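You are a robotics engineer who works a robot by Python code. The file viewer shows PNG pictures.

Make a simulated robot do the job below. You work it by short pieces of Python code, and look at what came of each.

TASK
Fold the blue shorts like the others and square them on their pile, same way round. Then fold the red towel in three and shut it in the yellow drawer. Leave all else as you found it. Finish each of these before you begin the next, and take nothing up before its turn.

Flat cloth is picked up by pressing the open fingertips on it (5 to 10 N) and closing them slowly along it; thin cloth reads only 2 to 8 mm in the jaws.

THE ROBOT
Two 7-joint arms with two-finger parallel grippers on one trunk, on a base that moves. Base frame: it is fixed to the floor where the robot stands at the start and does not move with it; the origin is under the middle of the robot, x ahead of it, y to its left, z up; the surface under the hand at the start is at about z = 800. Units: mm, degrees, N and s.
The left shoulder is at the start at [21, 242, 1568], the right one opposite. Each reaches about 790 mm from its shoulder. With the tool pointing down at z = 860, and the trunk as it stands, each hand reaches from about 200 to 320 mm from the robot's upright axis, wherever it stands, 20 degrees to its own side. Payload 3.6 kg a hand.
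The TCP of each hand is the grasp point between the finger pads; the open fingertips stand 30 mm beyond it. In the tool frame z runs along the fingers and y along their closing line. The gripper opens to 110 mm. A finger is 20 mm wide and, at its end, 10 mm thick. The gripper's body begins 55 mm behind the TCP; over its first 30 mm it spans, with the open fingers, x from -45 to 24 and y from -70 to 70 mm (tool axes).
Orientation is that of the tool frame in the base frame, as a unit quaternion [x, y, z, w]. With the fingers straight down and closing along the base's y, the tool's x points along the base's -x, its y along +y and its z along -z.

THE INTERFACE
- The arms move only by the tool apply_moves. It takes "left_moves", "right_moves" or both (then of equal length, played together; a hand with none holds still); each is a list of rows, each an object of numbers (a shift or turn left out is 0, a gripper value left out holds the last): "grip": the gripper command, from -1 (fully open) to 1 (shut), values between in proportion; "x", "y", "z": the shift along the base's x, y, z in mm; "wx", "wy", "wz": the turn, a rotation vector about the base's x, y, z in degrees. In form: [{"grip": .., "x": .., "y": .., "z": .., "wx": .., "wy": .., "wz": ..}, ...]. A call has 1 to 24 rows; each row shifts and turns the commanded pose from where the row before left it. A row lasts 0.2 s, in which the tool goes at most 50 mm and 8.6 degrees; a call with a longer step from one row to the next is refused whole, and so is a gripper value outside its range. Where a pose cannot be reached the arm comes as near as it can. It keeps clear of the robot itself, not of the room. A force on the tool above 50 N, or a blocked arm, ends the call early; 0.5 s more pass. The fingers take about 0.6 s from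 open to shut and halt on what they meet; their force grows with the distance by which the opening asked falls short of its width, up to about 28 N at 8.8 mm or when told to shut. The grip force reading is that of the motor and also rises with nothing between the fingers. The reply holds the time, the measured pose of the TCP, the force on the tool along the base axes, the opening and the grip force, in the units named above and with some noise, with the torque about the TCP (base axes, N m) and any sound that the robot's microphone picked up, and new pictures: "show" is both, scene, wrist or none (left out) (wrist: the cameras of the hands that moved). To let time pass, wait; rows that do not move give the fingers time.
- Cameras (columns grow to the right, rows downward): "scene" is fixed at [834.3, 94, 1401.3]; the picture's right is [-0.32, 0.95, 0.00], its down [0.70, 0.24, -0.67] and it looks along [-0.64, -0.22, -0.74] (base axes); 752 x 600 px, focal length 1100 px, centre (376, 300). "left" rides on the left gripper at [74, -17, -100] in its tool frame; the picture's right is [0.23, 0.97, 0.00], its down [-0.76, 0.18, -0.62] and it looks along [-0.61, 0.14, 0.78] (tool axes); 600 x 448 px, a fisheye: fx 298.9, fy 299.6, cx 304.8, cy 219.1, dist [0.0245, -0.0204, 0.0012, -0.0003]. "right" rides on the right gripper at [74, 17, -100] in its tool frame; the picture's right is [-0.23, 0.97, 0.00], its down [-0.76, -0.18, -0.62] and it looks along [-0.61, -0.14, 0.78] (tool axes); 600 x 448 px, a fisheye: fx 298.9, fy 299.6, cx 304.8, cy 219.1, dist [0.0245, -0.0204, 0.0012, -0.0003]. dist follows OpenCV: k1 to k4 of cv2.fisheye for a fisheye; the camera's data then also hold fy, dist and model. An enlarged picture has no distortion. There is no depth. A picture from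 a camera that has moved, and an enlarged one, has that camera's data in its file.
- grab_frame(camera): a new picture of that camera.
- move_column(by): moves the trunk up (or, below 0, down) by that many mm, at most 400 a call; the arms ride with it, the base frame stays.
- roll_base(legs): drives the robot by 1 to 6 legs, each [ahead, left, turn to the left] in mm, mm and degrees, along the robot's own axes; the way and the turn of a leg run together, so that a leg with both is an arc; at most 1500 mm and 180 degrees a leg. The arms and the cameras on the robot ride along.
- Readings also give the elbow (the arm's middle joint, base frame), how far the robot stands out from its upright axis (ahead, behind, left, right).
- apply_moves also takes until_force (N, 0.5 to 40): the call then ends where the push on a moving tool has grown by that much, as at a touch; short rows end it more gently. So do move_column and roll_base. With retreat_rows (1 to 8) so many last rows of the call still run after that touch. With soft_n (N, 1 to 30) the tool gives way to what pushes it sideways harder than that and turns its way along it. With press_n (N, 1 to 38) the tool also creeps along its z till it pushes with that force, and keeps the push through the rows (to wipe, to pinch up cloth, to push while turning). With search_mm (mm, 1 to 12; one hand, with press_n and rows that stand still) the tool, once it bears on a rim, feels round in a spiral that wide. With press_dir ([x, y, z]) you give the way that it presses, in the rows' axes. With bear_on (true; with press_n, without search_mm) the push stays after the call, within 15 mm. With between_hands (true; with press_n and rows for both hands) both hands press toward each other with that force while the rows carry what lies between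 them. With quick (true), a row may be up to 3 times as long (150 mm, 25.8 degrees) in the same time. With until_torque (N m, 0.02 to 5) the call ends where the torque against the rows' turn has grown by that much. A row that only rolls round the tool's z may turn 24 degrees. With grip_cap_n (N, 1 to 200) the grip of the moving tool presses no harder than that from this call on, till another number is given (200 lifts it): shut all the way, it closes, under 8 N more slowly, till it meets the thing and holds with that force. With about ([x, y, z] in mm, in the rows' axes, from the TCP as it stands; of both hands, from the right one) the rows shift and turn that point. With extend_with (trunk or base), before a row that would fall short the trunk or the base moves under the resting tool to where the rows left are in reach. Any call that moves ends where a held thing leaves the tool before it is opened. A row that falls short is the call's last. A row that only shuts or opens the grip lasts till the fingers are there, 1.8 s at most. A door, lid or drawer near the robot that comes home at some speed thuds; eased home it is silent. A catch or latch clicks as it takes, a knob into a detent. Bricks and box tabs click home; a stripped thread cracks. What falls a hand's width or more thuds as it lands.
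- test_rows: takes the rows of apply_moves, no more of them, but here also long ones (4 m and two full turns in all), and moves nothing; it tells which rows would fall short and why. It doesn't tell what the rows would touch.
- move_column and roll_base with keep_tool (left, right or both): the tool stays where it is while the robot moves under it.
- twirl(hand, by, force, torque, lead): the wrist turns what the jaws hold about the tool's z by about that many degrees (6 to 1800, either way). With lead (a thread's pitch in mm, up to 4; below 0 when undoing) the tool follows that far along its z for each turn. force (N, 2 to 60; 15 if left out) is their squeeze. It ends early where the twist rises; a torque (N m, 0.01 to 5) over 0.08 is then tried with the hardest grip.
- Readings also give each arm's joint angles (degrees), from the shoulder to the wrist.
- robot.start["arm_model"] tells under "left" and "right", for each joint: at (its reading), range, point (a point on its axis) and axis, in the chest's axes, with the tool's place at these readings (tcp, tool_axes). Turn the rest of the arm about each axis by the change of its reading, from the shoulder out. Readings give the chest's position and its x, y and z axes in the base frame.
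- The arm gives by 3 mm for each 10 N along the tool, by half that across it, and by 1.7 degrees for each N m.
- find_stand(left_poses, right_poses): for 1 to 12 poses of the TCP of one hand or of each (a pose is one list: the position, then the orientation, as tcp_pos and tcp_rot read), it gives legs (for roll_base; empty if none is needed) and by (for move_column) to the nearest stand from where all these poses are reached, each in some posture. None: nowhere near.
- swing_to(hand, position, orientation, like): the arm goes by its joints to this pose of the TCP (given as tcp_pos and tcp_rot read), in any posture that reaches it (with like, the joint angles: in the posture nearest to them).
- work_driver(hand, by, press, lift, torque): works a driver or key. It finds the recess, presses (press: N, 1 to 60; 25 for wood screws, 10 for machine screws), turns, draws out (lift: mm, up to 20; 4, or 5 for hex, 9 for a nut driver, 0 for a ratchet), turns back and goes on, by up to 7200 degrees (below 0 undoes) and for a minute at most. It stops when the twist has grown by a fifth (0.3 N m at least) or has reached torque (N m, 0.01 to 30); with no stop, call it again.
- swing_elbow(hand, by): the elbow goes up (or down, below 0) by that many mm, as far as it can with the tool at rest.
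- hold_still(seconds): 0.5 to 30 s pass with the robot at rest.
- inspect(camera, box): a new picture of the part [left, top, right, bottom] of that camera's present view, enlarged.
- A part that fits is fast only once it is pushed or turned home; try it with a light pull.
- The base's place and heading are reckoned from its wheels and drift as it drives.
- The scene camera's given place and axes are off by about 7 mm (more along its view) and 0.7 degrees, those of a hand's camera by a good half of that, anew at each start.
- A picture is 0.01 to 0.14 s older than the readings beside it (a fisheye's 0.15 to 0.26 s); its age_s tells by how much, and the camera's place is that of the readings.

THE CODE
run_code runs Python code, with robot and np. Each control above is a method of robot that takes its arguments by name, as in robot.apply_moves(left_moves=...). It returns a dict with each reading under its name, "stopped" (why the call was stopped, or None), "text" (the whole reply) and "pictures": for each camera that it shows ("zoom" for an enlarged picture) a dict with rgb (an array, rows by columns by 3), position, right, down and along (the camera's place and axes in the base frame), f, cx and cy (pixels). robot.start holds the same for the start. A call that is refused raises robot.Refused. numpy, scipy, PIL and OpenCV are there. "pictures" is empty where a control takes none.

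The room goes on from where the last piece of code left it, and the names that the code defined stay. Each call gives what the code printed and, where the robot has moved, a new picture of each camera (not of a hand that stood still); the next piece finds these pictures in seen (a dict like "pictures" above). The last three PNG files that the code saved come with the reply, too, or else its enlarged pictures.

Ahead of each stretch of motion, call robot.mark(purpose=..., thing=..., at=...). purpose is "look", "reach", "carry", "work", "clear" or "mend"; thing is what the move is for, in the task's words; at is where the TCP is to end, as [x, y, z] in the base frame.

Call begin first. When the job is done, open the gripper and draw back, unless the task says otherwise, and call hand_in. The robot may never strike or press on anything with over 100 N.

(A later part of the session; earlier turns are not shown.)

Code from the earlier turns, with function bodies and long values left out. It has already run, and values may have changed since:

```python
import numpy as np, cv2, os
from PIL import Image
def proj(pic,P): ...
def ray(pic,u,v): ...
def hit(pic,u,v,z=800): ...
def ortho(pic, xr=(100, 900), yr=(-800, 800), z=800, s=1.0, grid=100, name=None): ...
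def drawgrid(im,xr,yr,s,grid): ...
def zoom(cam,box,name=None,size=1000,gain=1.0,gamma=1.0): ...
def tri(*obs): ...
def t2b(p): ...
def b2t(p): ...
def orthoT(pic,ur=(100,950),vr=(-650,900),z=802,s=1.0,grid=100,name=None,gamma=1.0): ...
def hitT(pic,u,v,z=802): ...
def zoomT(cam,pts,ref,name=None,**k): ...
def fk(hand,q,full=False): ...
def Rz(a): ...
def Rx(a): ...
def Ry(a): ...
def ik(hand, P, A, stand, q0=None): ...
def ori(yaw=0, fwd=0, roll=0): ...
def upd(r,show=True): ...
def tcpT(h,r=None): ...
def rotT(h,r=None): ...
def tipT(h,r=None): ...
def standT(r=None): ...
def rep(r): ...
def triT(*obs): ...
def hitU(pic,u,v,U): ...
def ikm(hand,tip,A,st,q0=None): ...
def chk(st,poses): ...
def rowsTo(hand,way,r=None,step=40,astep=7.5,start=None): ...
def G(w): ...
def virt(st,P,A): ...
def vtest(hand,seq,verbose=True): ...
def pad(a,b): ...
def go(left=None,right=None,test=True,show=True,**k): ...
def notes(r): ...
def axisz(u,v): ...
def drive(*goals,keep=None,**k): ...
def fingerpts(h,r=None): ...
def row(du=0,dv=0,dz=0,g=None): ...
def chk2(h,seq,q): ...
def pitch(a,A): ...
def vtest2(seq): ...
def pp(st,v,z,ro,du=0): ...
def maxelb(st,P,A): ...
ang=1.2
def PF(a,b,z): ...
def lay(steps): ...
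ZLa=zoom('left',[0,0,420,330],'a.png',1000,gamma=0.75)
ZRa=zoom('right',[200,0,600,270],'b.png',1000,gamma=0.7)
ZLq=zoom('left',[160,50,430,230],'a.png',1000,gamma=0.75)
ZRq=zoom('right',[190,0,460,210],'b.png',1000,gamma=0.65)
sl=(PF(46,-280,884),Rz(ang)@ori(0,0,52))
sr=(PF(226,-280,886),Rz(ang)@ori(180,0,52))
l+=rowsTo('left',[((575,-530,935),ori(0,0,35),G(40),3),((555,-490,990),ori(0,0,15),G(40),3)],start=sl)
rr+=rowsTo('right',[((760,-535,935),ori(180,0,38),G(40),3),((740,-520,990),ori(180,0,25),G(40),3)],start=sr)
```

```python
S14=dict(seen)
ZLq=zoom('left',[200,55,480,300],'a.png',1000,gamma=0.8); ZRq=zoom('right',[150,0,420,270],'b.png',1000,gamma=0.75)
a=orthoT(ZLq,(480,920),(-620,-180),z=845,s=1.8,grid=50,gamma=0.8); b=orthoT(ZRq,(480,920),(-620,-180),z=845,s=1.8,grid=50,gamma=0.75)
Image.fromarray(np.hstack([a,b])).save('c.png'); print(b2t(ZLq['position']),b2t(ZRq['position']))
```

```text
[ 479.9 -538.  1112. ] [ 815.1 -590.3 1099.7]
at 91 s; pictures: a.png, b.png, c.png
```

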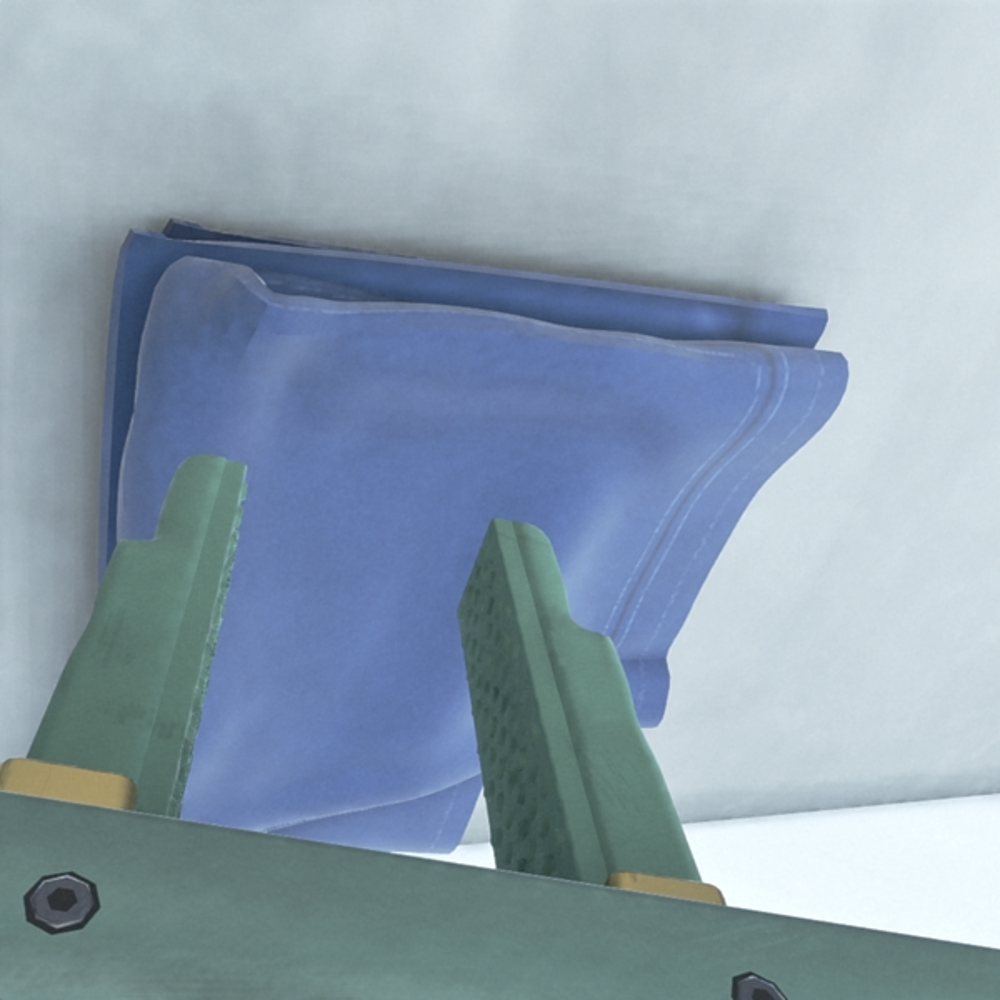

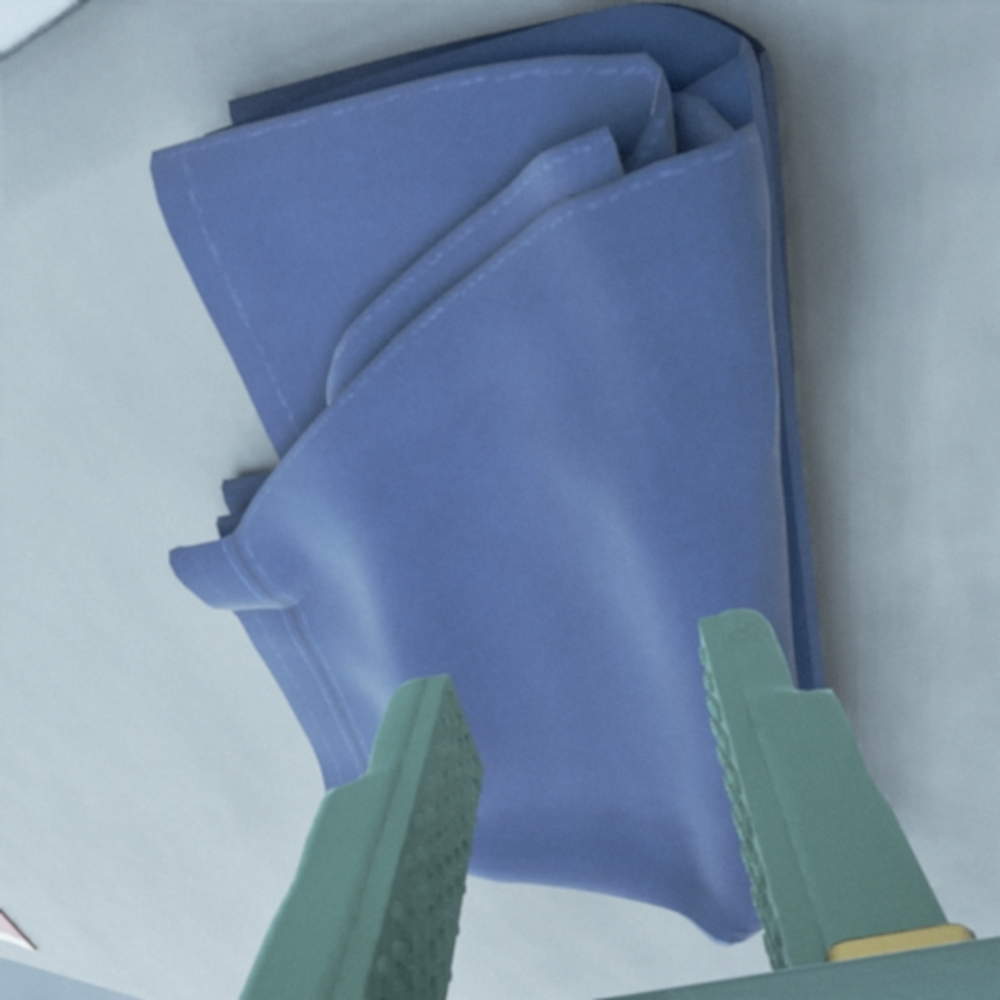

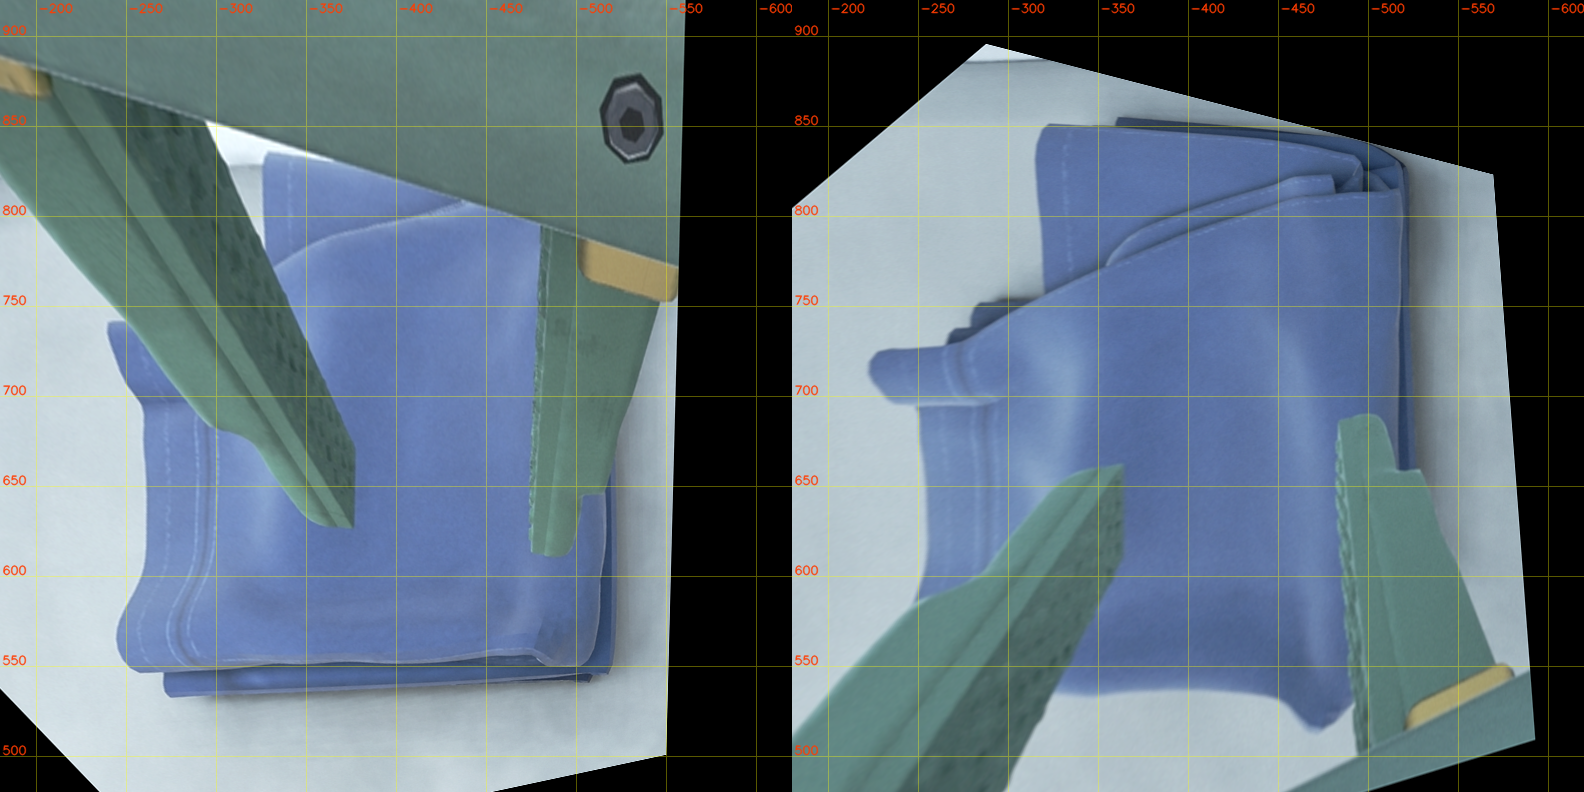

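```python
k=.6
for n,a,b in [('curl tip',(660,722),(172,555)),('curl top',(667,665),(200,600)),('near fold corner',(200,262),(738,940)),('hem far',(452,852),(155,153)),('waistband x',(622,640),(295,610))]:
    print(n,triT((ZLq,a[0]*k,a[1]*k),(ZRq,b[0]*k,b[1]*k)))
Za=zoom('right',[155,90,225,160],'a.png',800,gamma=0.7); Zb=zoom('left',[370,190,425,250],'b.png',800,gamma=0.8)
Zc=zoom('right',[280,0,380,70],'c.png',800,gamma=0.65)
```

```text
curl tip (array([ 727.7, -250.2,  858. ]), [2.2, 2.2])
curl top (array([ 703. , -248.1,  848.6]), [7.4, 7.4])
near fold corner (array([ 546.4, -495.3,  868.6]), [5.8, 5.8])
hem far (array([ 851.8, -315.7,  834.3]), [2.2, 2.2])
waistband x (array([ 690.4, -281.9,  838.3]), [0.2, 0.2])
at 91 s; pictures: a.png, b.png, c.png
```

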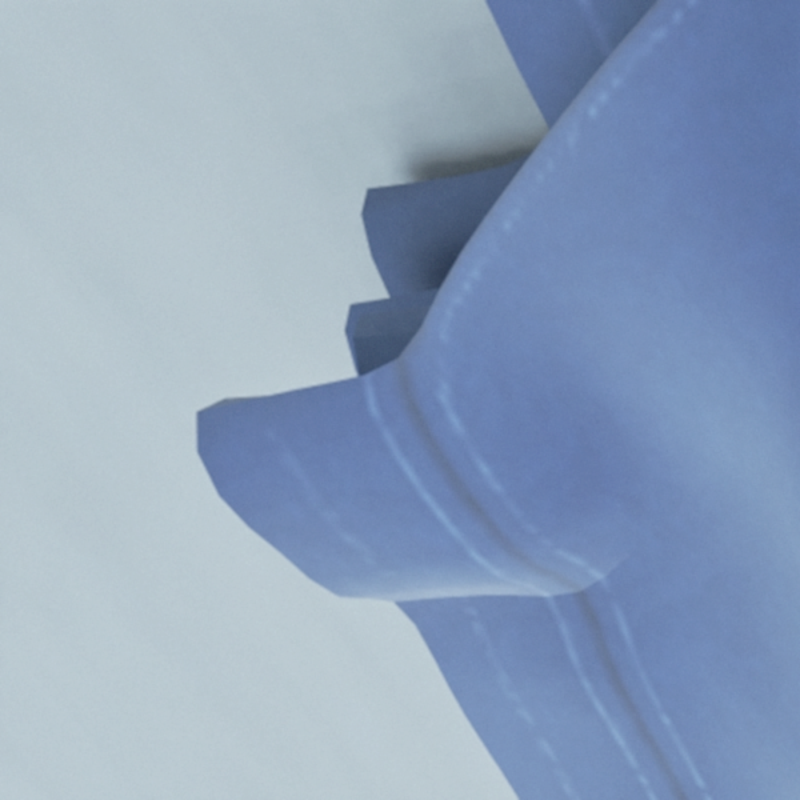

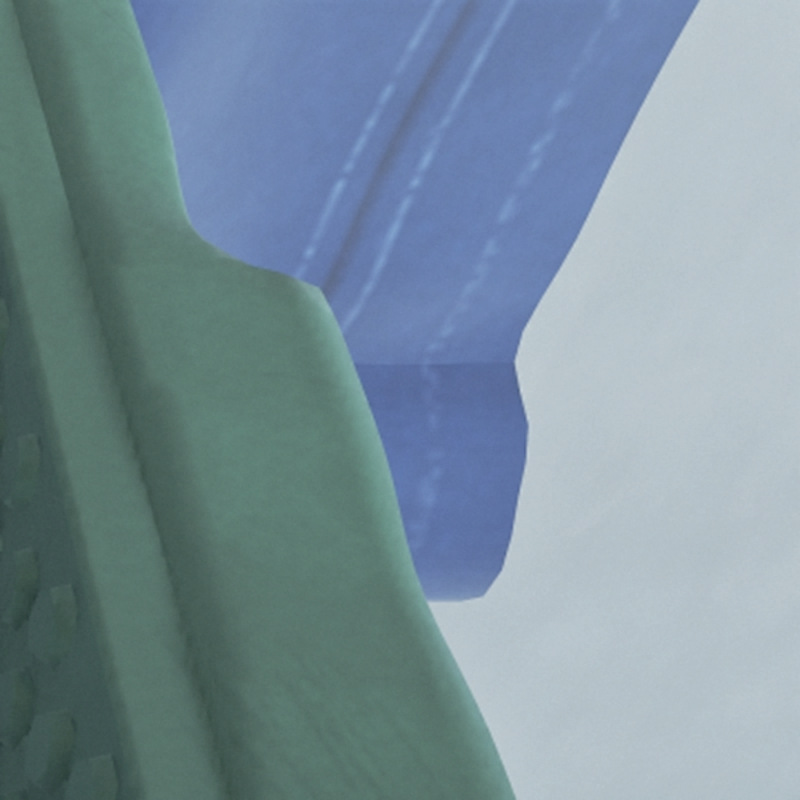

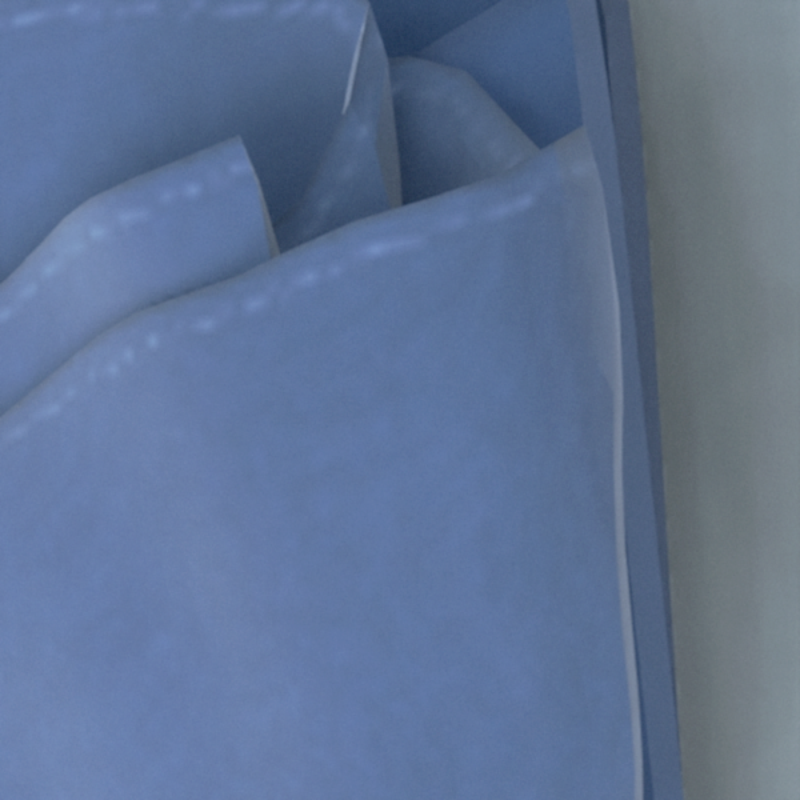

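```python
robot.mark(purpose='clear',thing='blue shorts',at=t2b([540,-250,1020]).tolist())
r=drive((0,-830,50),(25,-130,12))
```

```text
t 98.3 stopped None stand [  22.2 -138.2    9.6 1266.8] out [510.0, 310.0, 300.0, 540.0]
  left tip [428.1 -99.3 989.8] z [0.18, 0.18, -0.97] F [-0.2  0.4  0.5] w 39.8 g 0.0 q [77, 3, -84, 99, 112, -136, 85] elb [ 328.8  143.2 1173.9]
  right tip [ 533.  -256.4  989.7] z [0.3, 0.3, -0.91] F [-0.3 -0.2  0.2] w 39.8 g 0.0 q [49, 49, -47, 118, 88, -99, -40] elb [ 317.3 -560.3 1120. ]
at 98 s; pictures: scene, right, left
```

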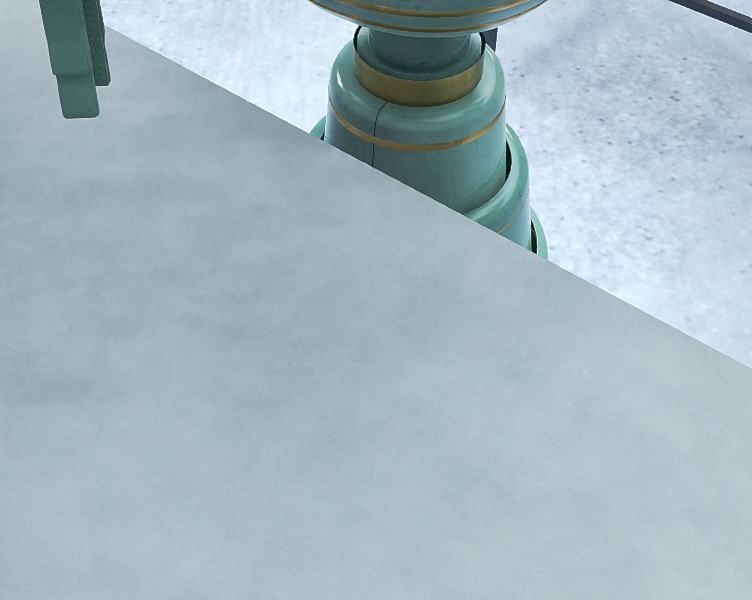

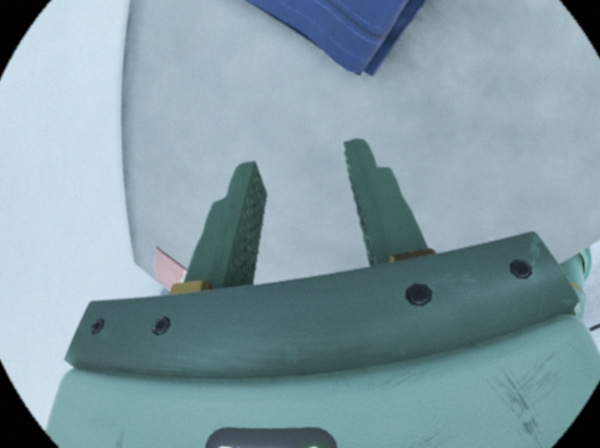

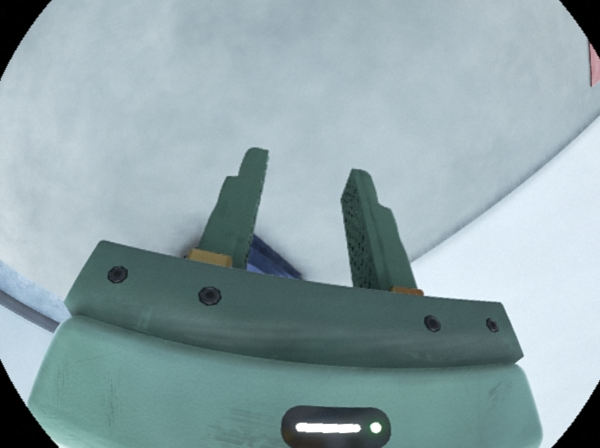

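```python
robot.mark(purpose='look',thing='blue shorts',at=t2b([440,-60,980]).tolist())
l=rowsTo('left',[((440,-70,950),ori(-80,0,-6),G(70),6)]); rr=rowsTo('right',[((470,-290,950),ori(100,0,0),G(70),6)])
r=go(l,rr)
SL=r['pictures'].get('left') or robot.grab_frame(camera='left')['pictures']['left']
Zw=zoomT('left',[(540,-240,800),(860,-240,860),(860,-400,860),(540,-400,860)],SL,'a.png',size=1000,gamma=0.7)
Zx=zoomT('left',[(660,-240,800),(770,-240,800),(770,-300,870),(660,-300,870)],SL,'b.png',size=1000,gamma=0.65)
```

```text
t 99.9 stopped None stand [  22.1 -138.3    9.6 1266.1] out [480.0, 310.0, 340.0, 530.0]
  left tip [439.3 -70.1 950.2] z [0.0, -0.1, -0.99] F [-0.4  0.1  0.5] w 69.7 g 0.0 q [60, 11, -64, 96, 105, -129, 28] elb [ 282.7  185.  1094.1]
  right tip [ 469.5 -290.4  950.7] z [0.0, -0.0, -1.0] F [-0.1  0.   0.2] w 69.7 g 0.1 q [60, 48, -64, 114, 110, -121, 11] elb [ 343.  -548.6 1144.1]
  > left joints allow a turn about the tool's z of: [210.0, -150.0]
  > right joints allow a turn about the tool's z of: [170.0, -200.0]
at 100 s; pictures: scene, right, left, a.png, b.png
```

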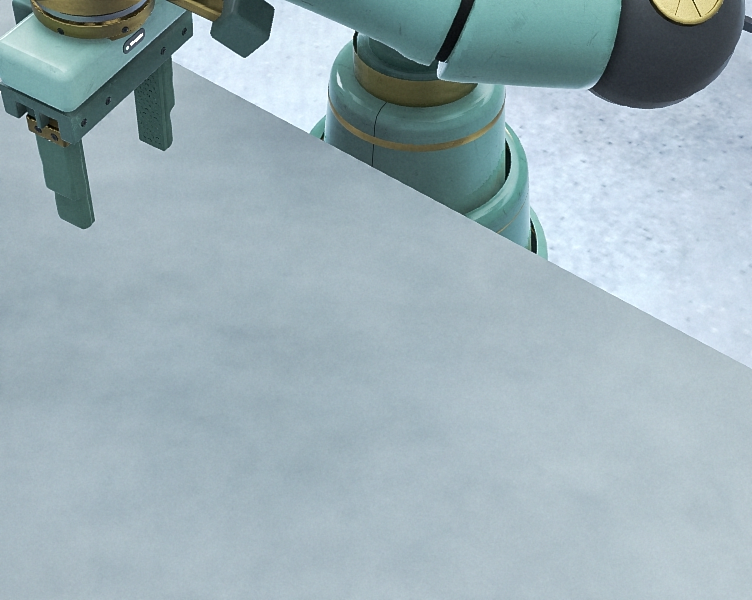

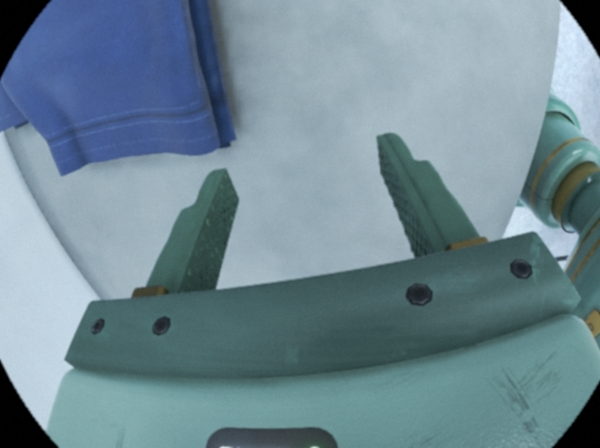

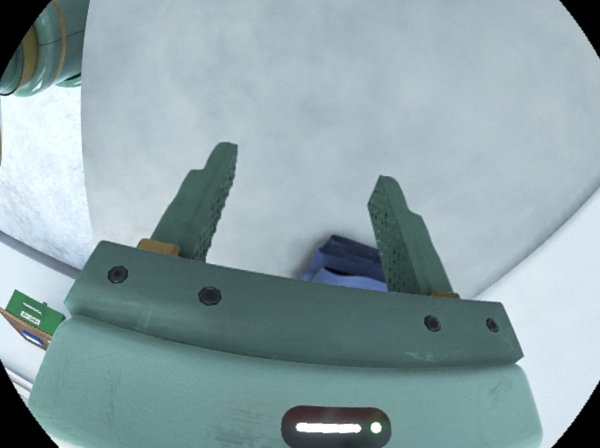

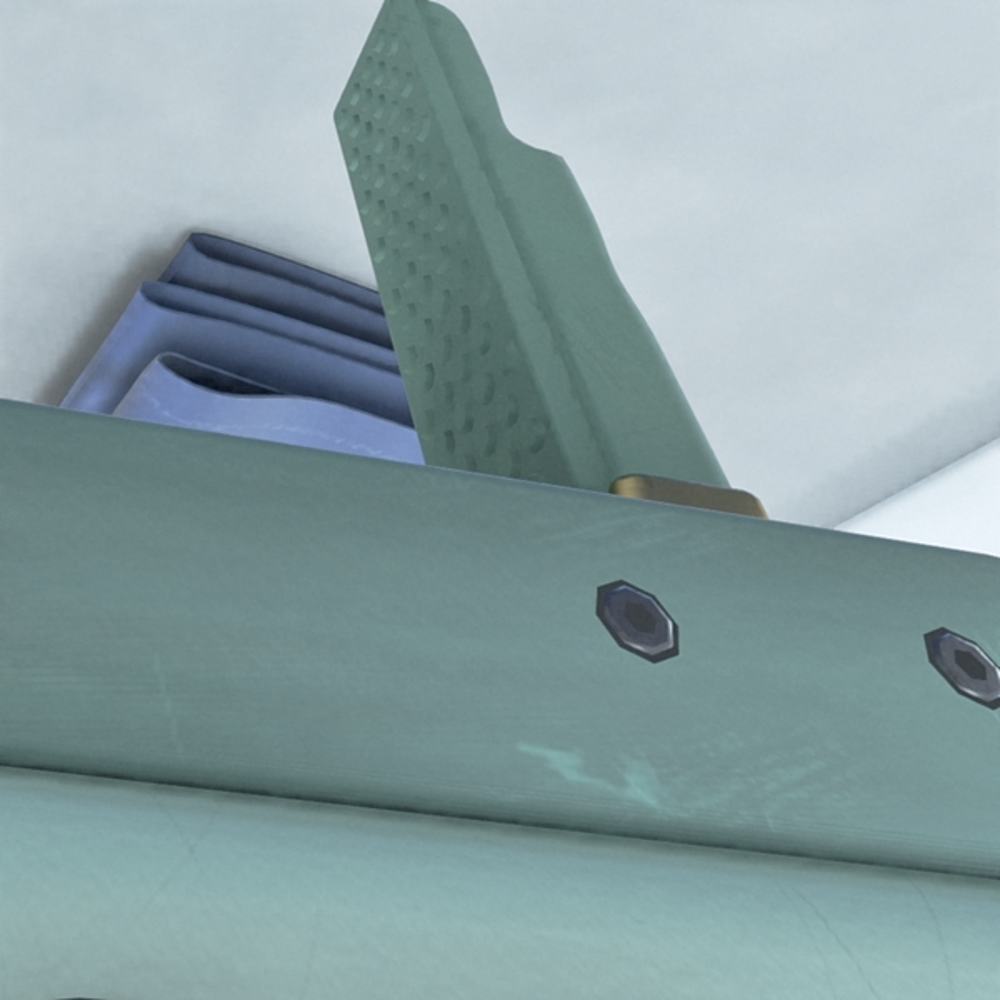

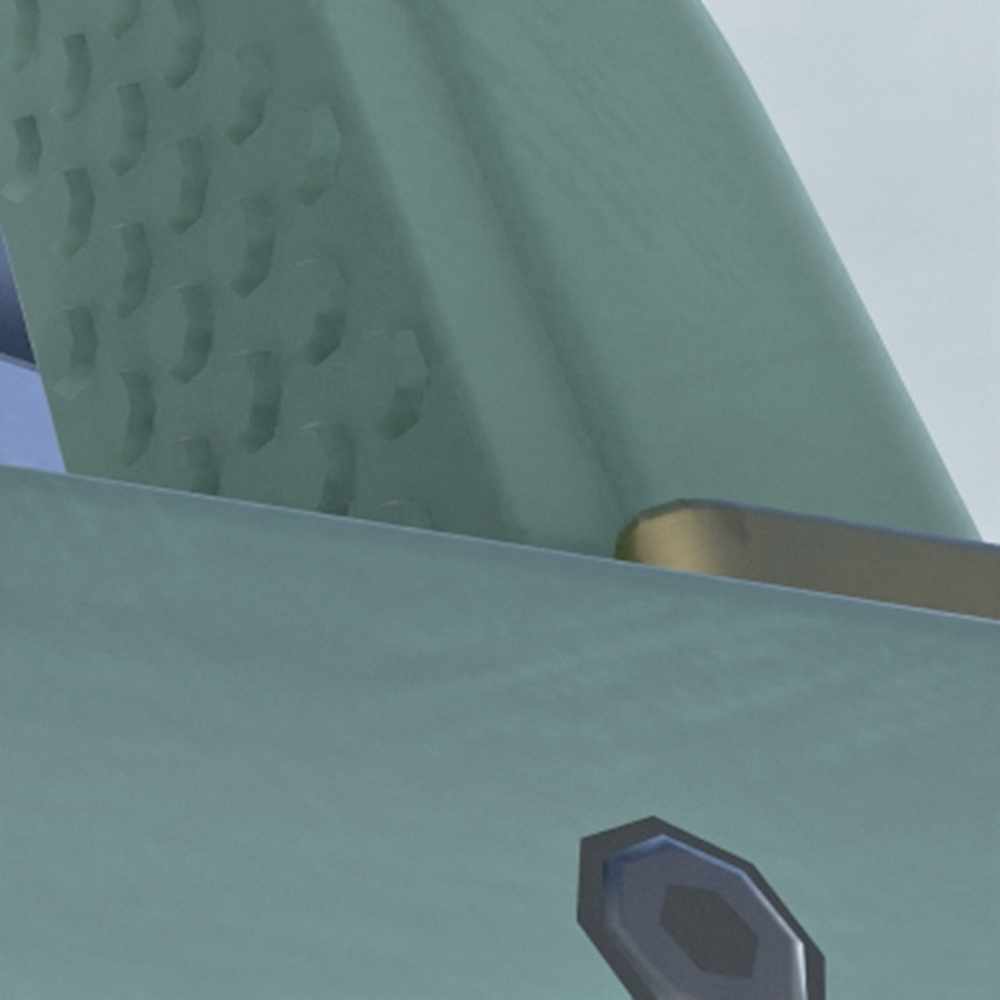

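```python
def campic(h,tip,A,ref):
    A0=rotT(h); P0=tcpT(h); q=dict(ref); Rd=A@A0.T
    q['position']=t2b(np.array(tip)-30*A[:,2]+Rd@(b2t(ref['position'])-P0))
    for k in ('right','down','along'): q[k]=t2b(Rd@b2t(ref[k]))
    return q
tg=t2b(np.array([(735,-255,835),(690,-255,835),(800,-320,835)]))
A=Rz(25)@ori(-80,0,-16); tip=(470,-85,935)
print(proj(campic('left',tip,A,SL),tg))
r=go(rowsTo('left',[(tip,A,None,4)]))
SL=robot.grab_frame(camera='left')['pictures']['left']
Zw=zoomT('left',[(540,-240,800),(860,-240,860),(860,-400,860),(540,-400,860)],SL,'a.png',size=1000,gamma=0.7)
Zx=zoomT('left',[(660,-240,800),(770,-240,800),(770,-320,870),(660,-320,870)],SL,'b.png',size=1000,gamma=0.65)
```

```text
[[347.3 276.4]
 [329.2 264.7]
 [339.  298. ]]
t 101.4 stopped None stand [  22.1 -138.3    9.6 1266.9] out [500.0, 310.0, 350.0, 530.0]
  left tip [470.4 -85.3 934.9] z [0.12, -0.25, -0.96] F [-0.5  0.1  0.7] w 69.7 g 0.2 q [52, 11, -57, 95, 88, -116, 38] elb [ 261.   180.4 1065. ]
  right tip [ 469.5 -290.4  950.5] z [0.0, -0.0, -1.0] F [ 0.  -0.2  0.2] w 69.7 g 0.1 q [60, 48, -64, 114, 109, -120, 11] elb [ 341.9 -549.2 1143.9]
  > left joints allow a turn about the tool's z of: [210.0, -130.0]
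at 101 s; pictures: scene, left, a.png, b.png
```

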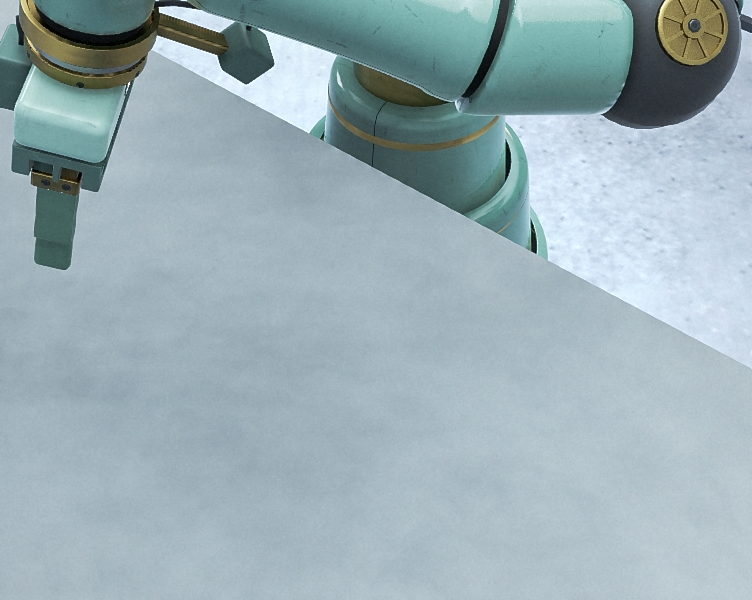

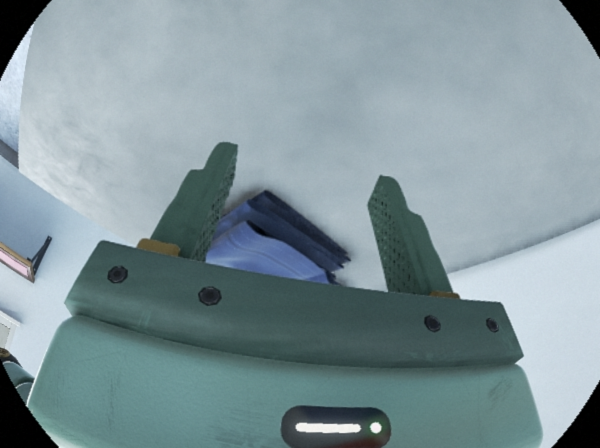

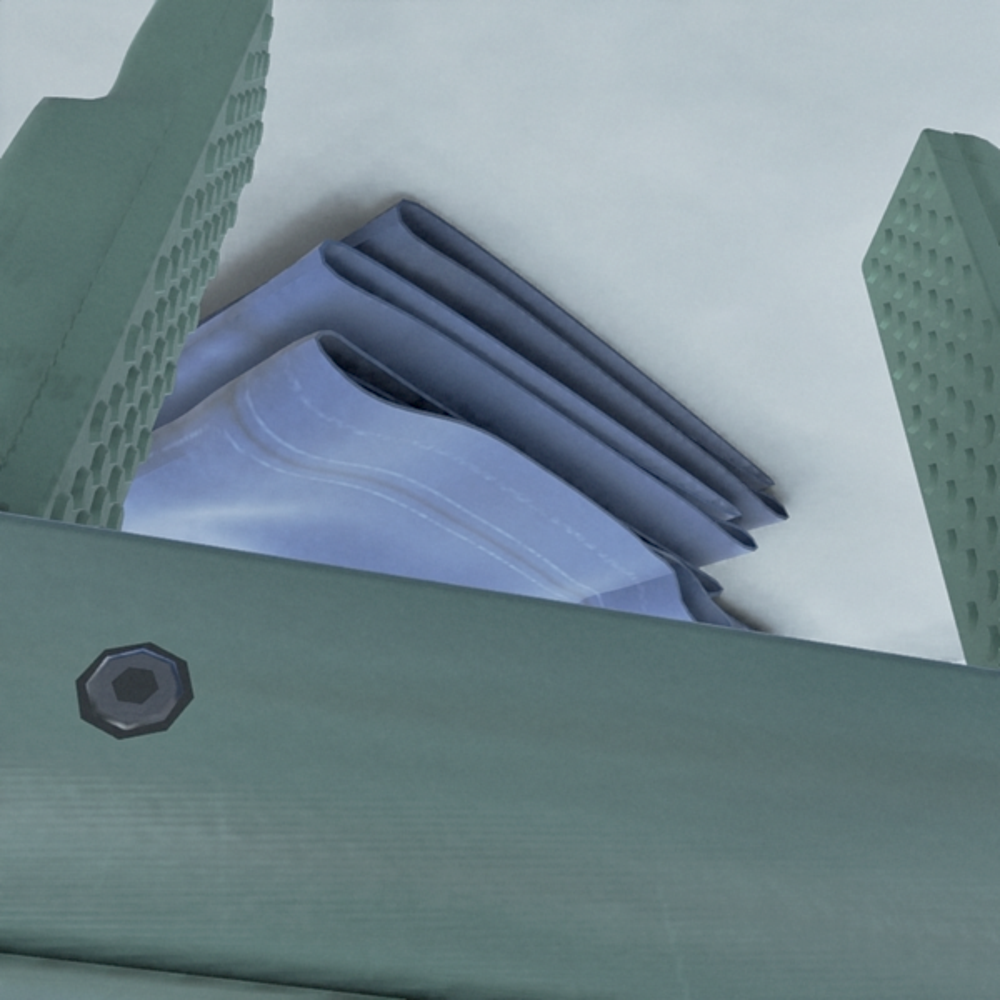

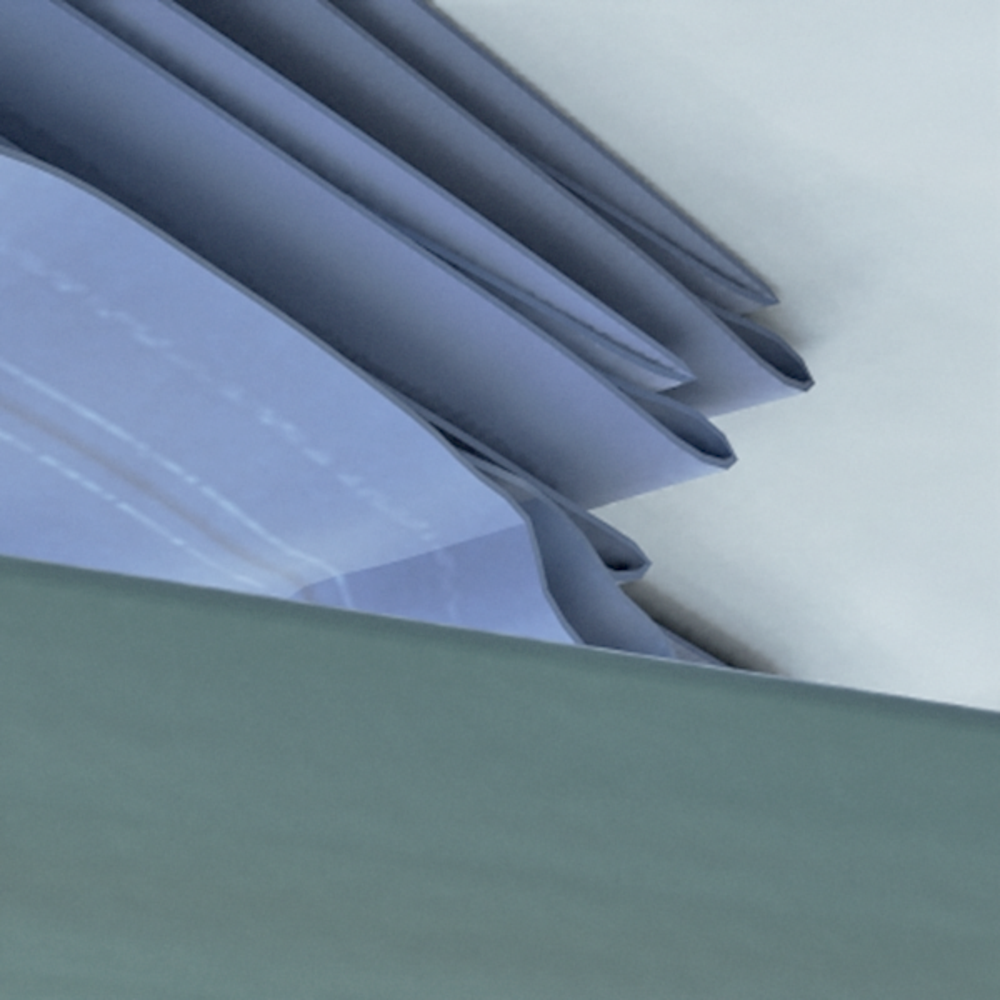

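```python
zs=standT()[3]; VT=629
def oP(yaw,p): return Ry(-p)@ori(yaw)
def tp(st,u,z,p,vc=VT,hw=106): return (st,(u,vc+hw,z),oP(-90,p),(u,vc-hw,z),oP(90,p))
for st in [(0,VT,0,zs),(-30,VT,0,zs),(0,VT,0,zs+60)]:
    for ue,p in ((330,10),(370,10),(370,20)):
        print(st,ue,p,vtest2([tp(st,420,900,0),tp(st,420,803,0),tp(st,400,960,p/2),tp(st,ue,1125,p),tp(st,ue+180,945,p),tp(st,ue+30,835,50),tp(st,ue-25,860,50)])[:230])
```

```text
(0, 629, 0, 1266.9) 330 10 left hand would fall short: row 7 (row 7: the arm would meet the robot's body; short by 21.0 mm and 0.0 degrees; the last pose is in reach with the trunk moved by 50.0 mm)
right hand would fall short: row 7 (row 7: the arm would m
(0, 629, 0, 1266.9) 370 10 every row is in reach
(0, 629, 0, 1266.9) 370 20 every row is in reach
(-30, 629, 0, 1266.9) 330 10 every row is in reach
(-30, 629, 0, 1266.9) 370 10 every row is in reach
(-30, 629, 0, 1266.9) 370 20 every row is in reach
(0, 629, 0, 1326.9) 330 10 every row is in reach
(0, 629, 0, 1326.9) 370 10 every row is in reach
(0, 629, 0, 1326.9) 370 20 every row is in reach
at 101 s; pictures: scene
```

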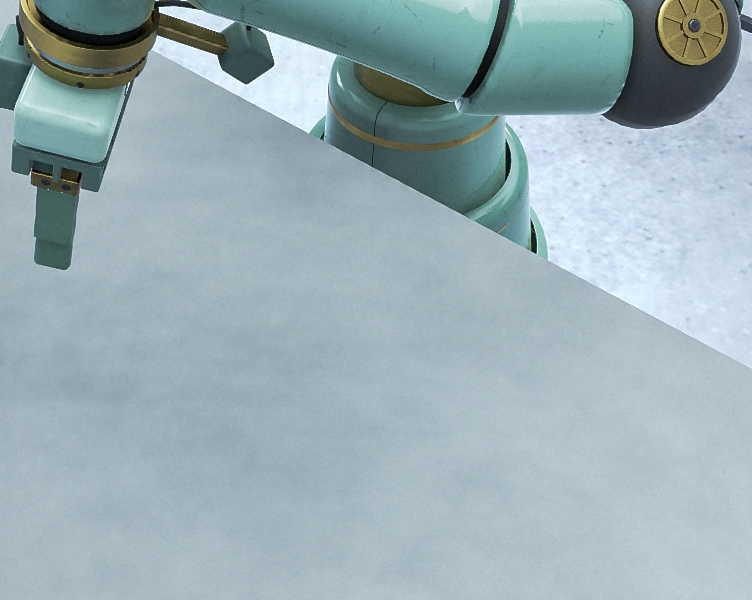

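```python
stT=(-30,VT,0,zs); s=tp(stT,420,935,0)
Pl,Al=virt(stT,s[1],s[2]); Pr,Ar=virt(stT,s[3],s[4])
robot.mark(purpose='reach',thing='red towel',at=t2b([420,523,833]).tolist())
r=go(rowsTo('left',[(Pl,Al,G(70),6)]),rowsTo('right',[(Pr,Ar,G(70),6)]),show=False)
if r: r=drive(stT[:3])
```

```text
> left joints allow a turn about the tool's z of: [200.0, -160.0]
  > right joints allow a turn about the tool's z of: [160.0, -200.0]
t 107.7 stopped None stand [ -29.3  621.1    0.1 1267. ] out [510.0, 310.0, 420.0, 430.0]
  left tip [421.8 731.4 935.3] z [-0.0, 0.0, -1.0] F [-0.2  0.3  0.4] w 69.7 g 0.0 q [58, 24, -61, 99, 106, -132, 20] elb [ 266.8  969.2 1099.1]
  right tip [420.9 518.9 935. ] z [-0.0, 0.0, -1.0] F [ 0.  -0.4 -0.1] w 69.7 g 0.1 q [64, 26, -70, 99, 106, -122, 18] elb [ 278.7  268.9 1123.9]
at 108 s; pictures: scene, right, left
```

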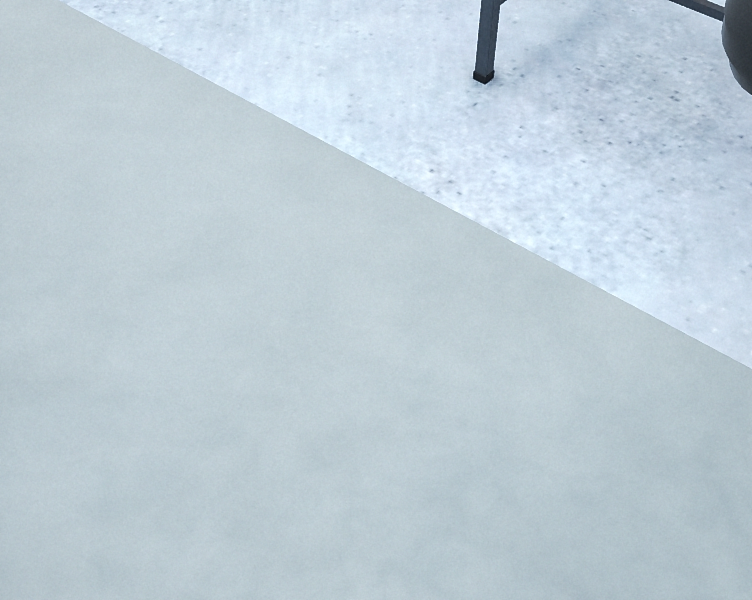

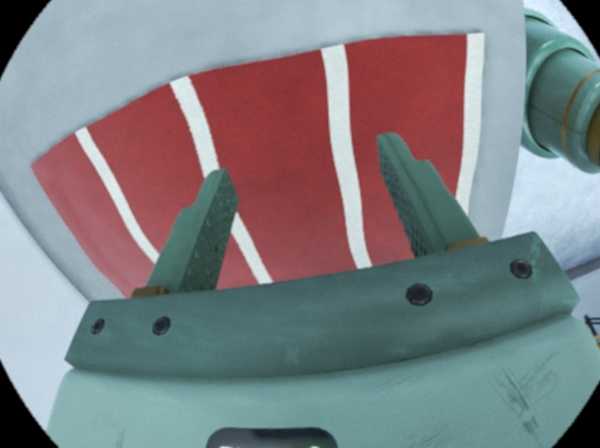

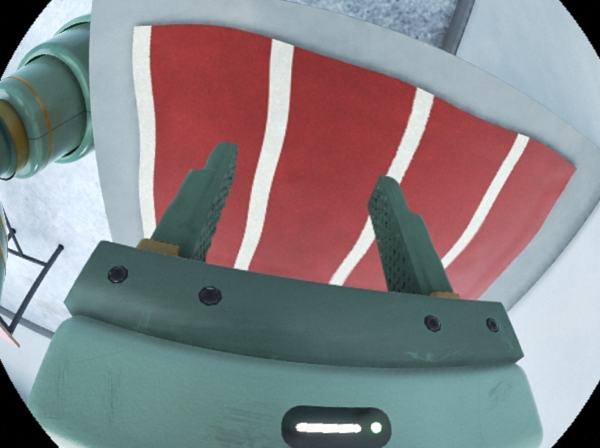

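```python
S15=dict(seen)
a=orthoT(S15['left'],(160,880),(400,860),z=803,s=1.5,grid=50); b=orthoT(S15['right'],(160,880),(400,860),z=803,s=1.5,grid=50)
Image.fromarray(np.hstack([a,b])).save('a.png')
L,R=S15['left'],S15['right']
print('L near',hitT(L,134,26,803),'L far',hitT(L,577,169,803),'R near',hitT(R,485,33,803),'R far',hitT(R,31,166,803))
print('edge',hitT(L,90,60,800),hitT(L,97,230,800),hitT(R,525,40,800),hitT(R,515,200,800),'end',hitT(L,300,13,800),hitT(L,450,54,800))
z=zoom('left',[110,10,200,80],'b.png',700)
```

```text
L near [252.6 780.3 803. ] L far [783.1 769.  803. ] R near [244.7 477.  803. ] R far [784.6 478.6 803. ]
edge [198.7 745.9 800. ] [173. 514. 800.] [193.3 483.3 800. ] [183.3 681.9 800. ] end [398.6 807.3 800. ] [535.  814.1 800. ]
at 108 s; pictures: a.png, b.png
```

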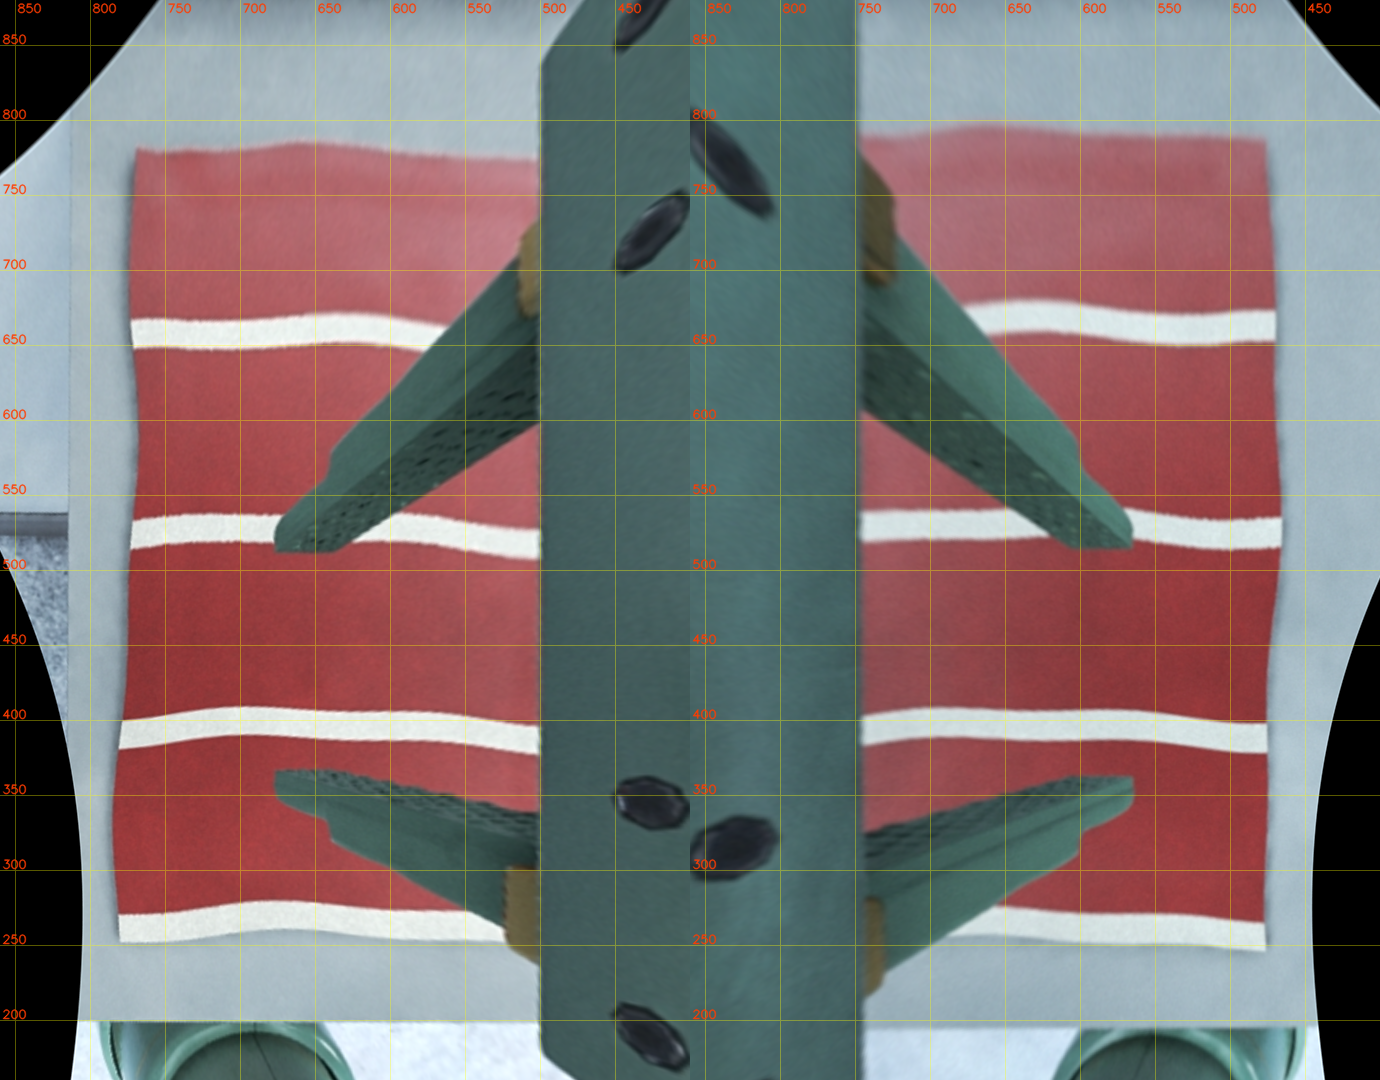

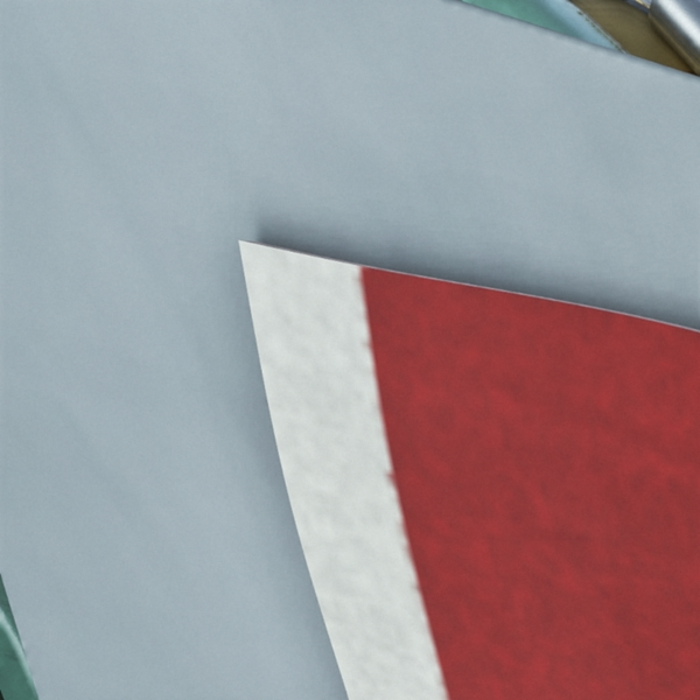

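```python
VT=625
l=rowsTo('left',[((421,731,850),ori(-90),None,3),((421,731,818),ori(-90),None,2)]); rr=rowsTo('right',[((421,519,850),ori(90),None,3),((421,519,820),ori(90),None,2)])
r=go(l,rr,show=False)
pr=[row(0,0,-6)]+[row()]*5
r=go(pr,pr,press_n=8,press_dir=[0,0,-1])
if min(r['left_force'][2],r['right_force'][2])>4:
    robot.mark(purpose='work',thing='red towel',at=t2b([360,519,850]).tolist())
    cl=[row(g=G(w)) for w in np.linspace(70,0,13)[1:]]+[row(g=1)]*2
    r=go(cl,cl,press_n=8,press_dir=[0,0,-1])
ZL=zoom('left',[170,20,450,280],'a.png',800); ZR=zoom('right',[170,0,450,280],'b.png',800)
```

```text
> left joints allow a turn about the tool's z of: [170.0, -190.0]
  > right joints allow a turn about the tool's z of: [170.0, -170.0]
t 110.6 stopped None stand [ -29.3  620.9    0.1 1267.7] out [510.0, 310.0, 400.0, 410.0]
  left tip [420.4 731.2 803.7] z [0.0, 0.0, -1.0] F [-0.9  1.3  8.6] w 69.7 g 0.1 q [43, 18, -59, 84, 78, -112, -3] elb [ 222.7  941.2 1037.1]
  right tip [420.5 519.6 806.4] z [0.0, 0.01, -1.0] F [ 0.7 -0.7  8.1] w 69.7 g 0.0 q [50, 22, -70, 84, 82, -104, -1] elb [ 242.6  291.9 1062.1]
  > left joints allow a turn about the tool's z of: [170.0, -200.0]
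  > right joints allow a turn about the tool's z of: [190.0, -170.0]
t 120.6 stopped None stand [ -29.3  620.9    0.1 1267.6] out [510.0, 310.0, 400.0, 400.0]
  left tip [421.1 730.6 803.9] z [0.0, -0.0, -1.0] F [-0.3 -0.4  7.4] w 7.8 g 8.3 q [43, 19, -59, 84, 78, -112, -3] elb [ 222.7  941.2 1037.1]
  right tip [420.3 520.1 806.2] z [0.0, 0.0, -1.0] F [1.4 0.  7.6] w 12.0 g 27.7 q [50, 22, -70, 84, 82, -105, 0] elb [ 243.3  293.1 1063.1]
  > left joints allow a turn about the tool's z of: [170.0, -200.0]
  > right joints allow a turn about the tool's z of: [190.0, -170.0]
at 121 s; pictures: scene, right, left, a.png, b.png
```

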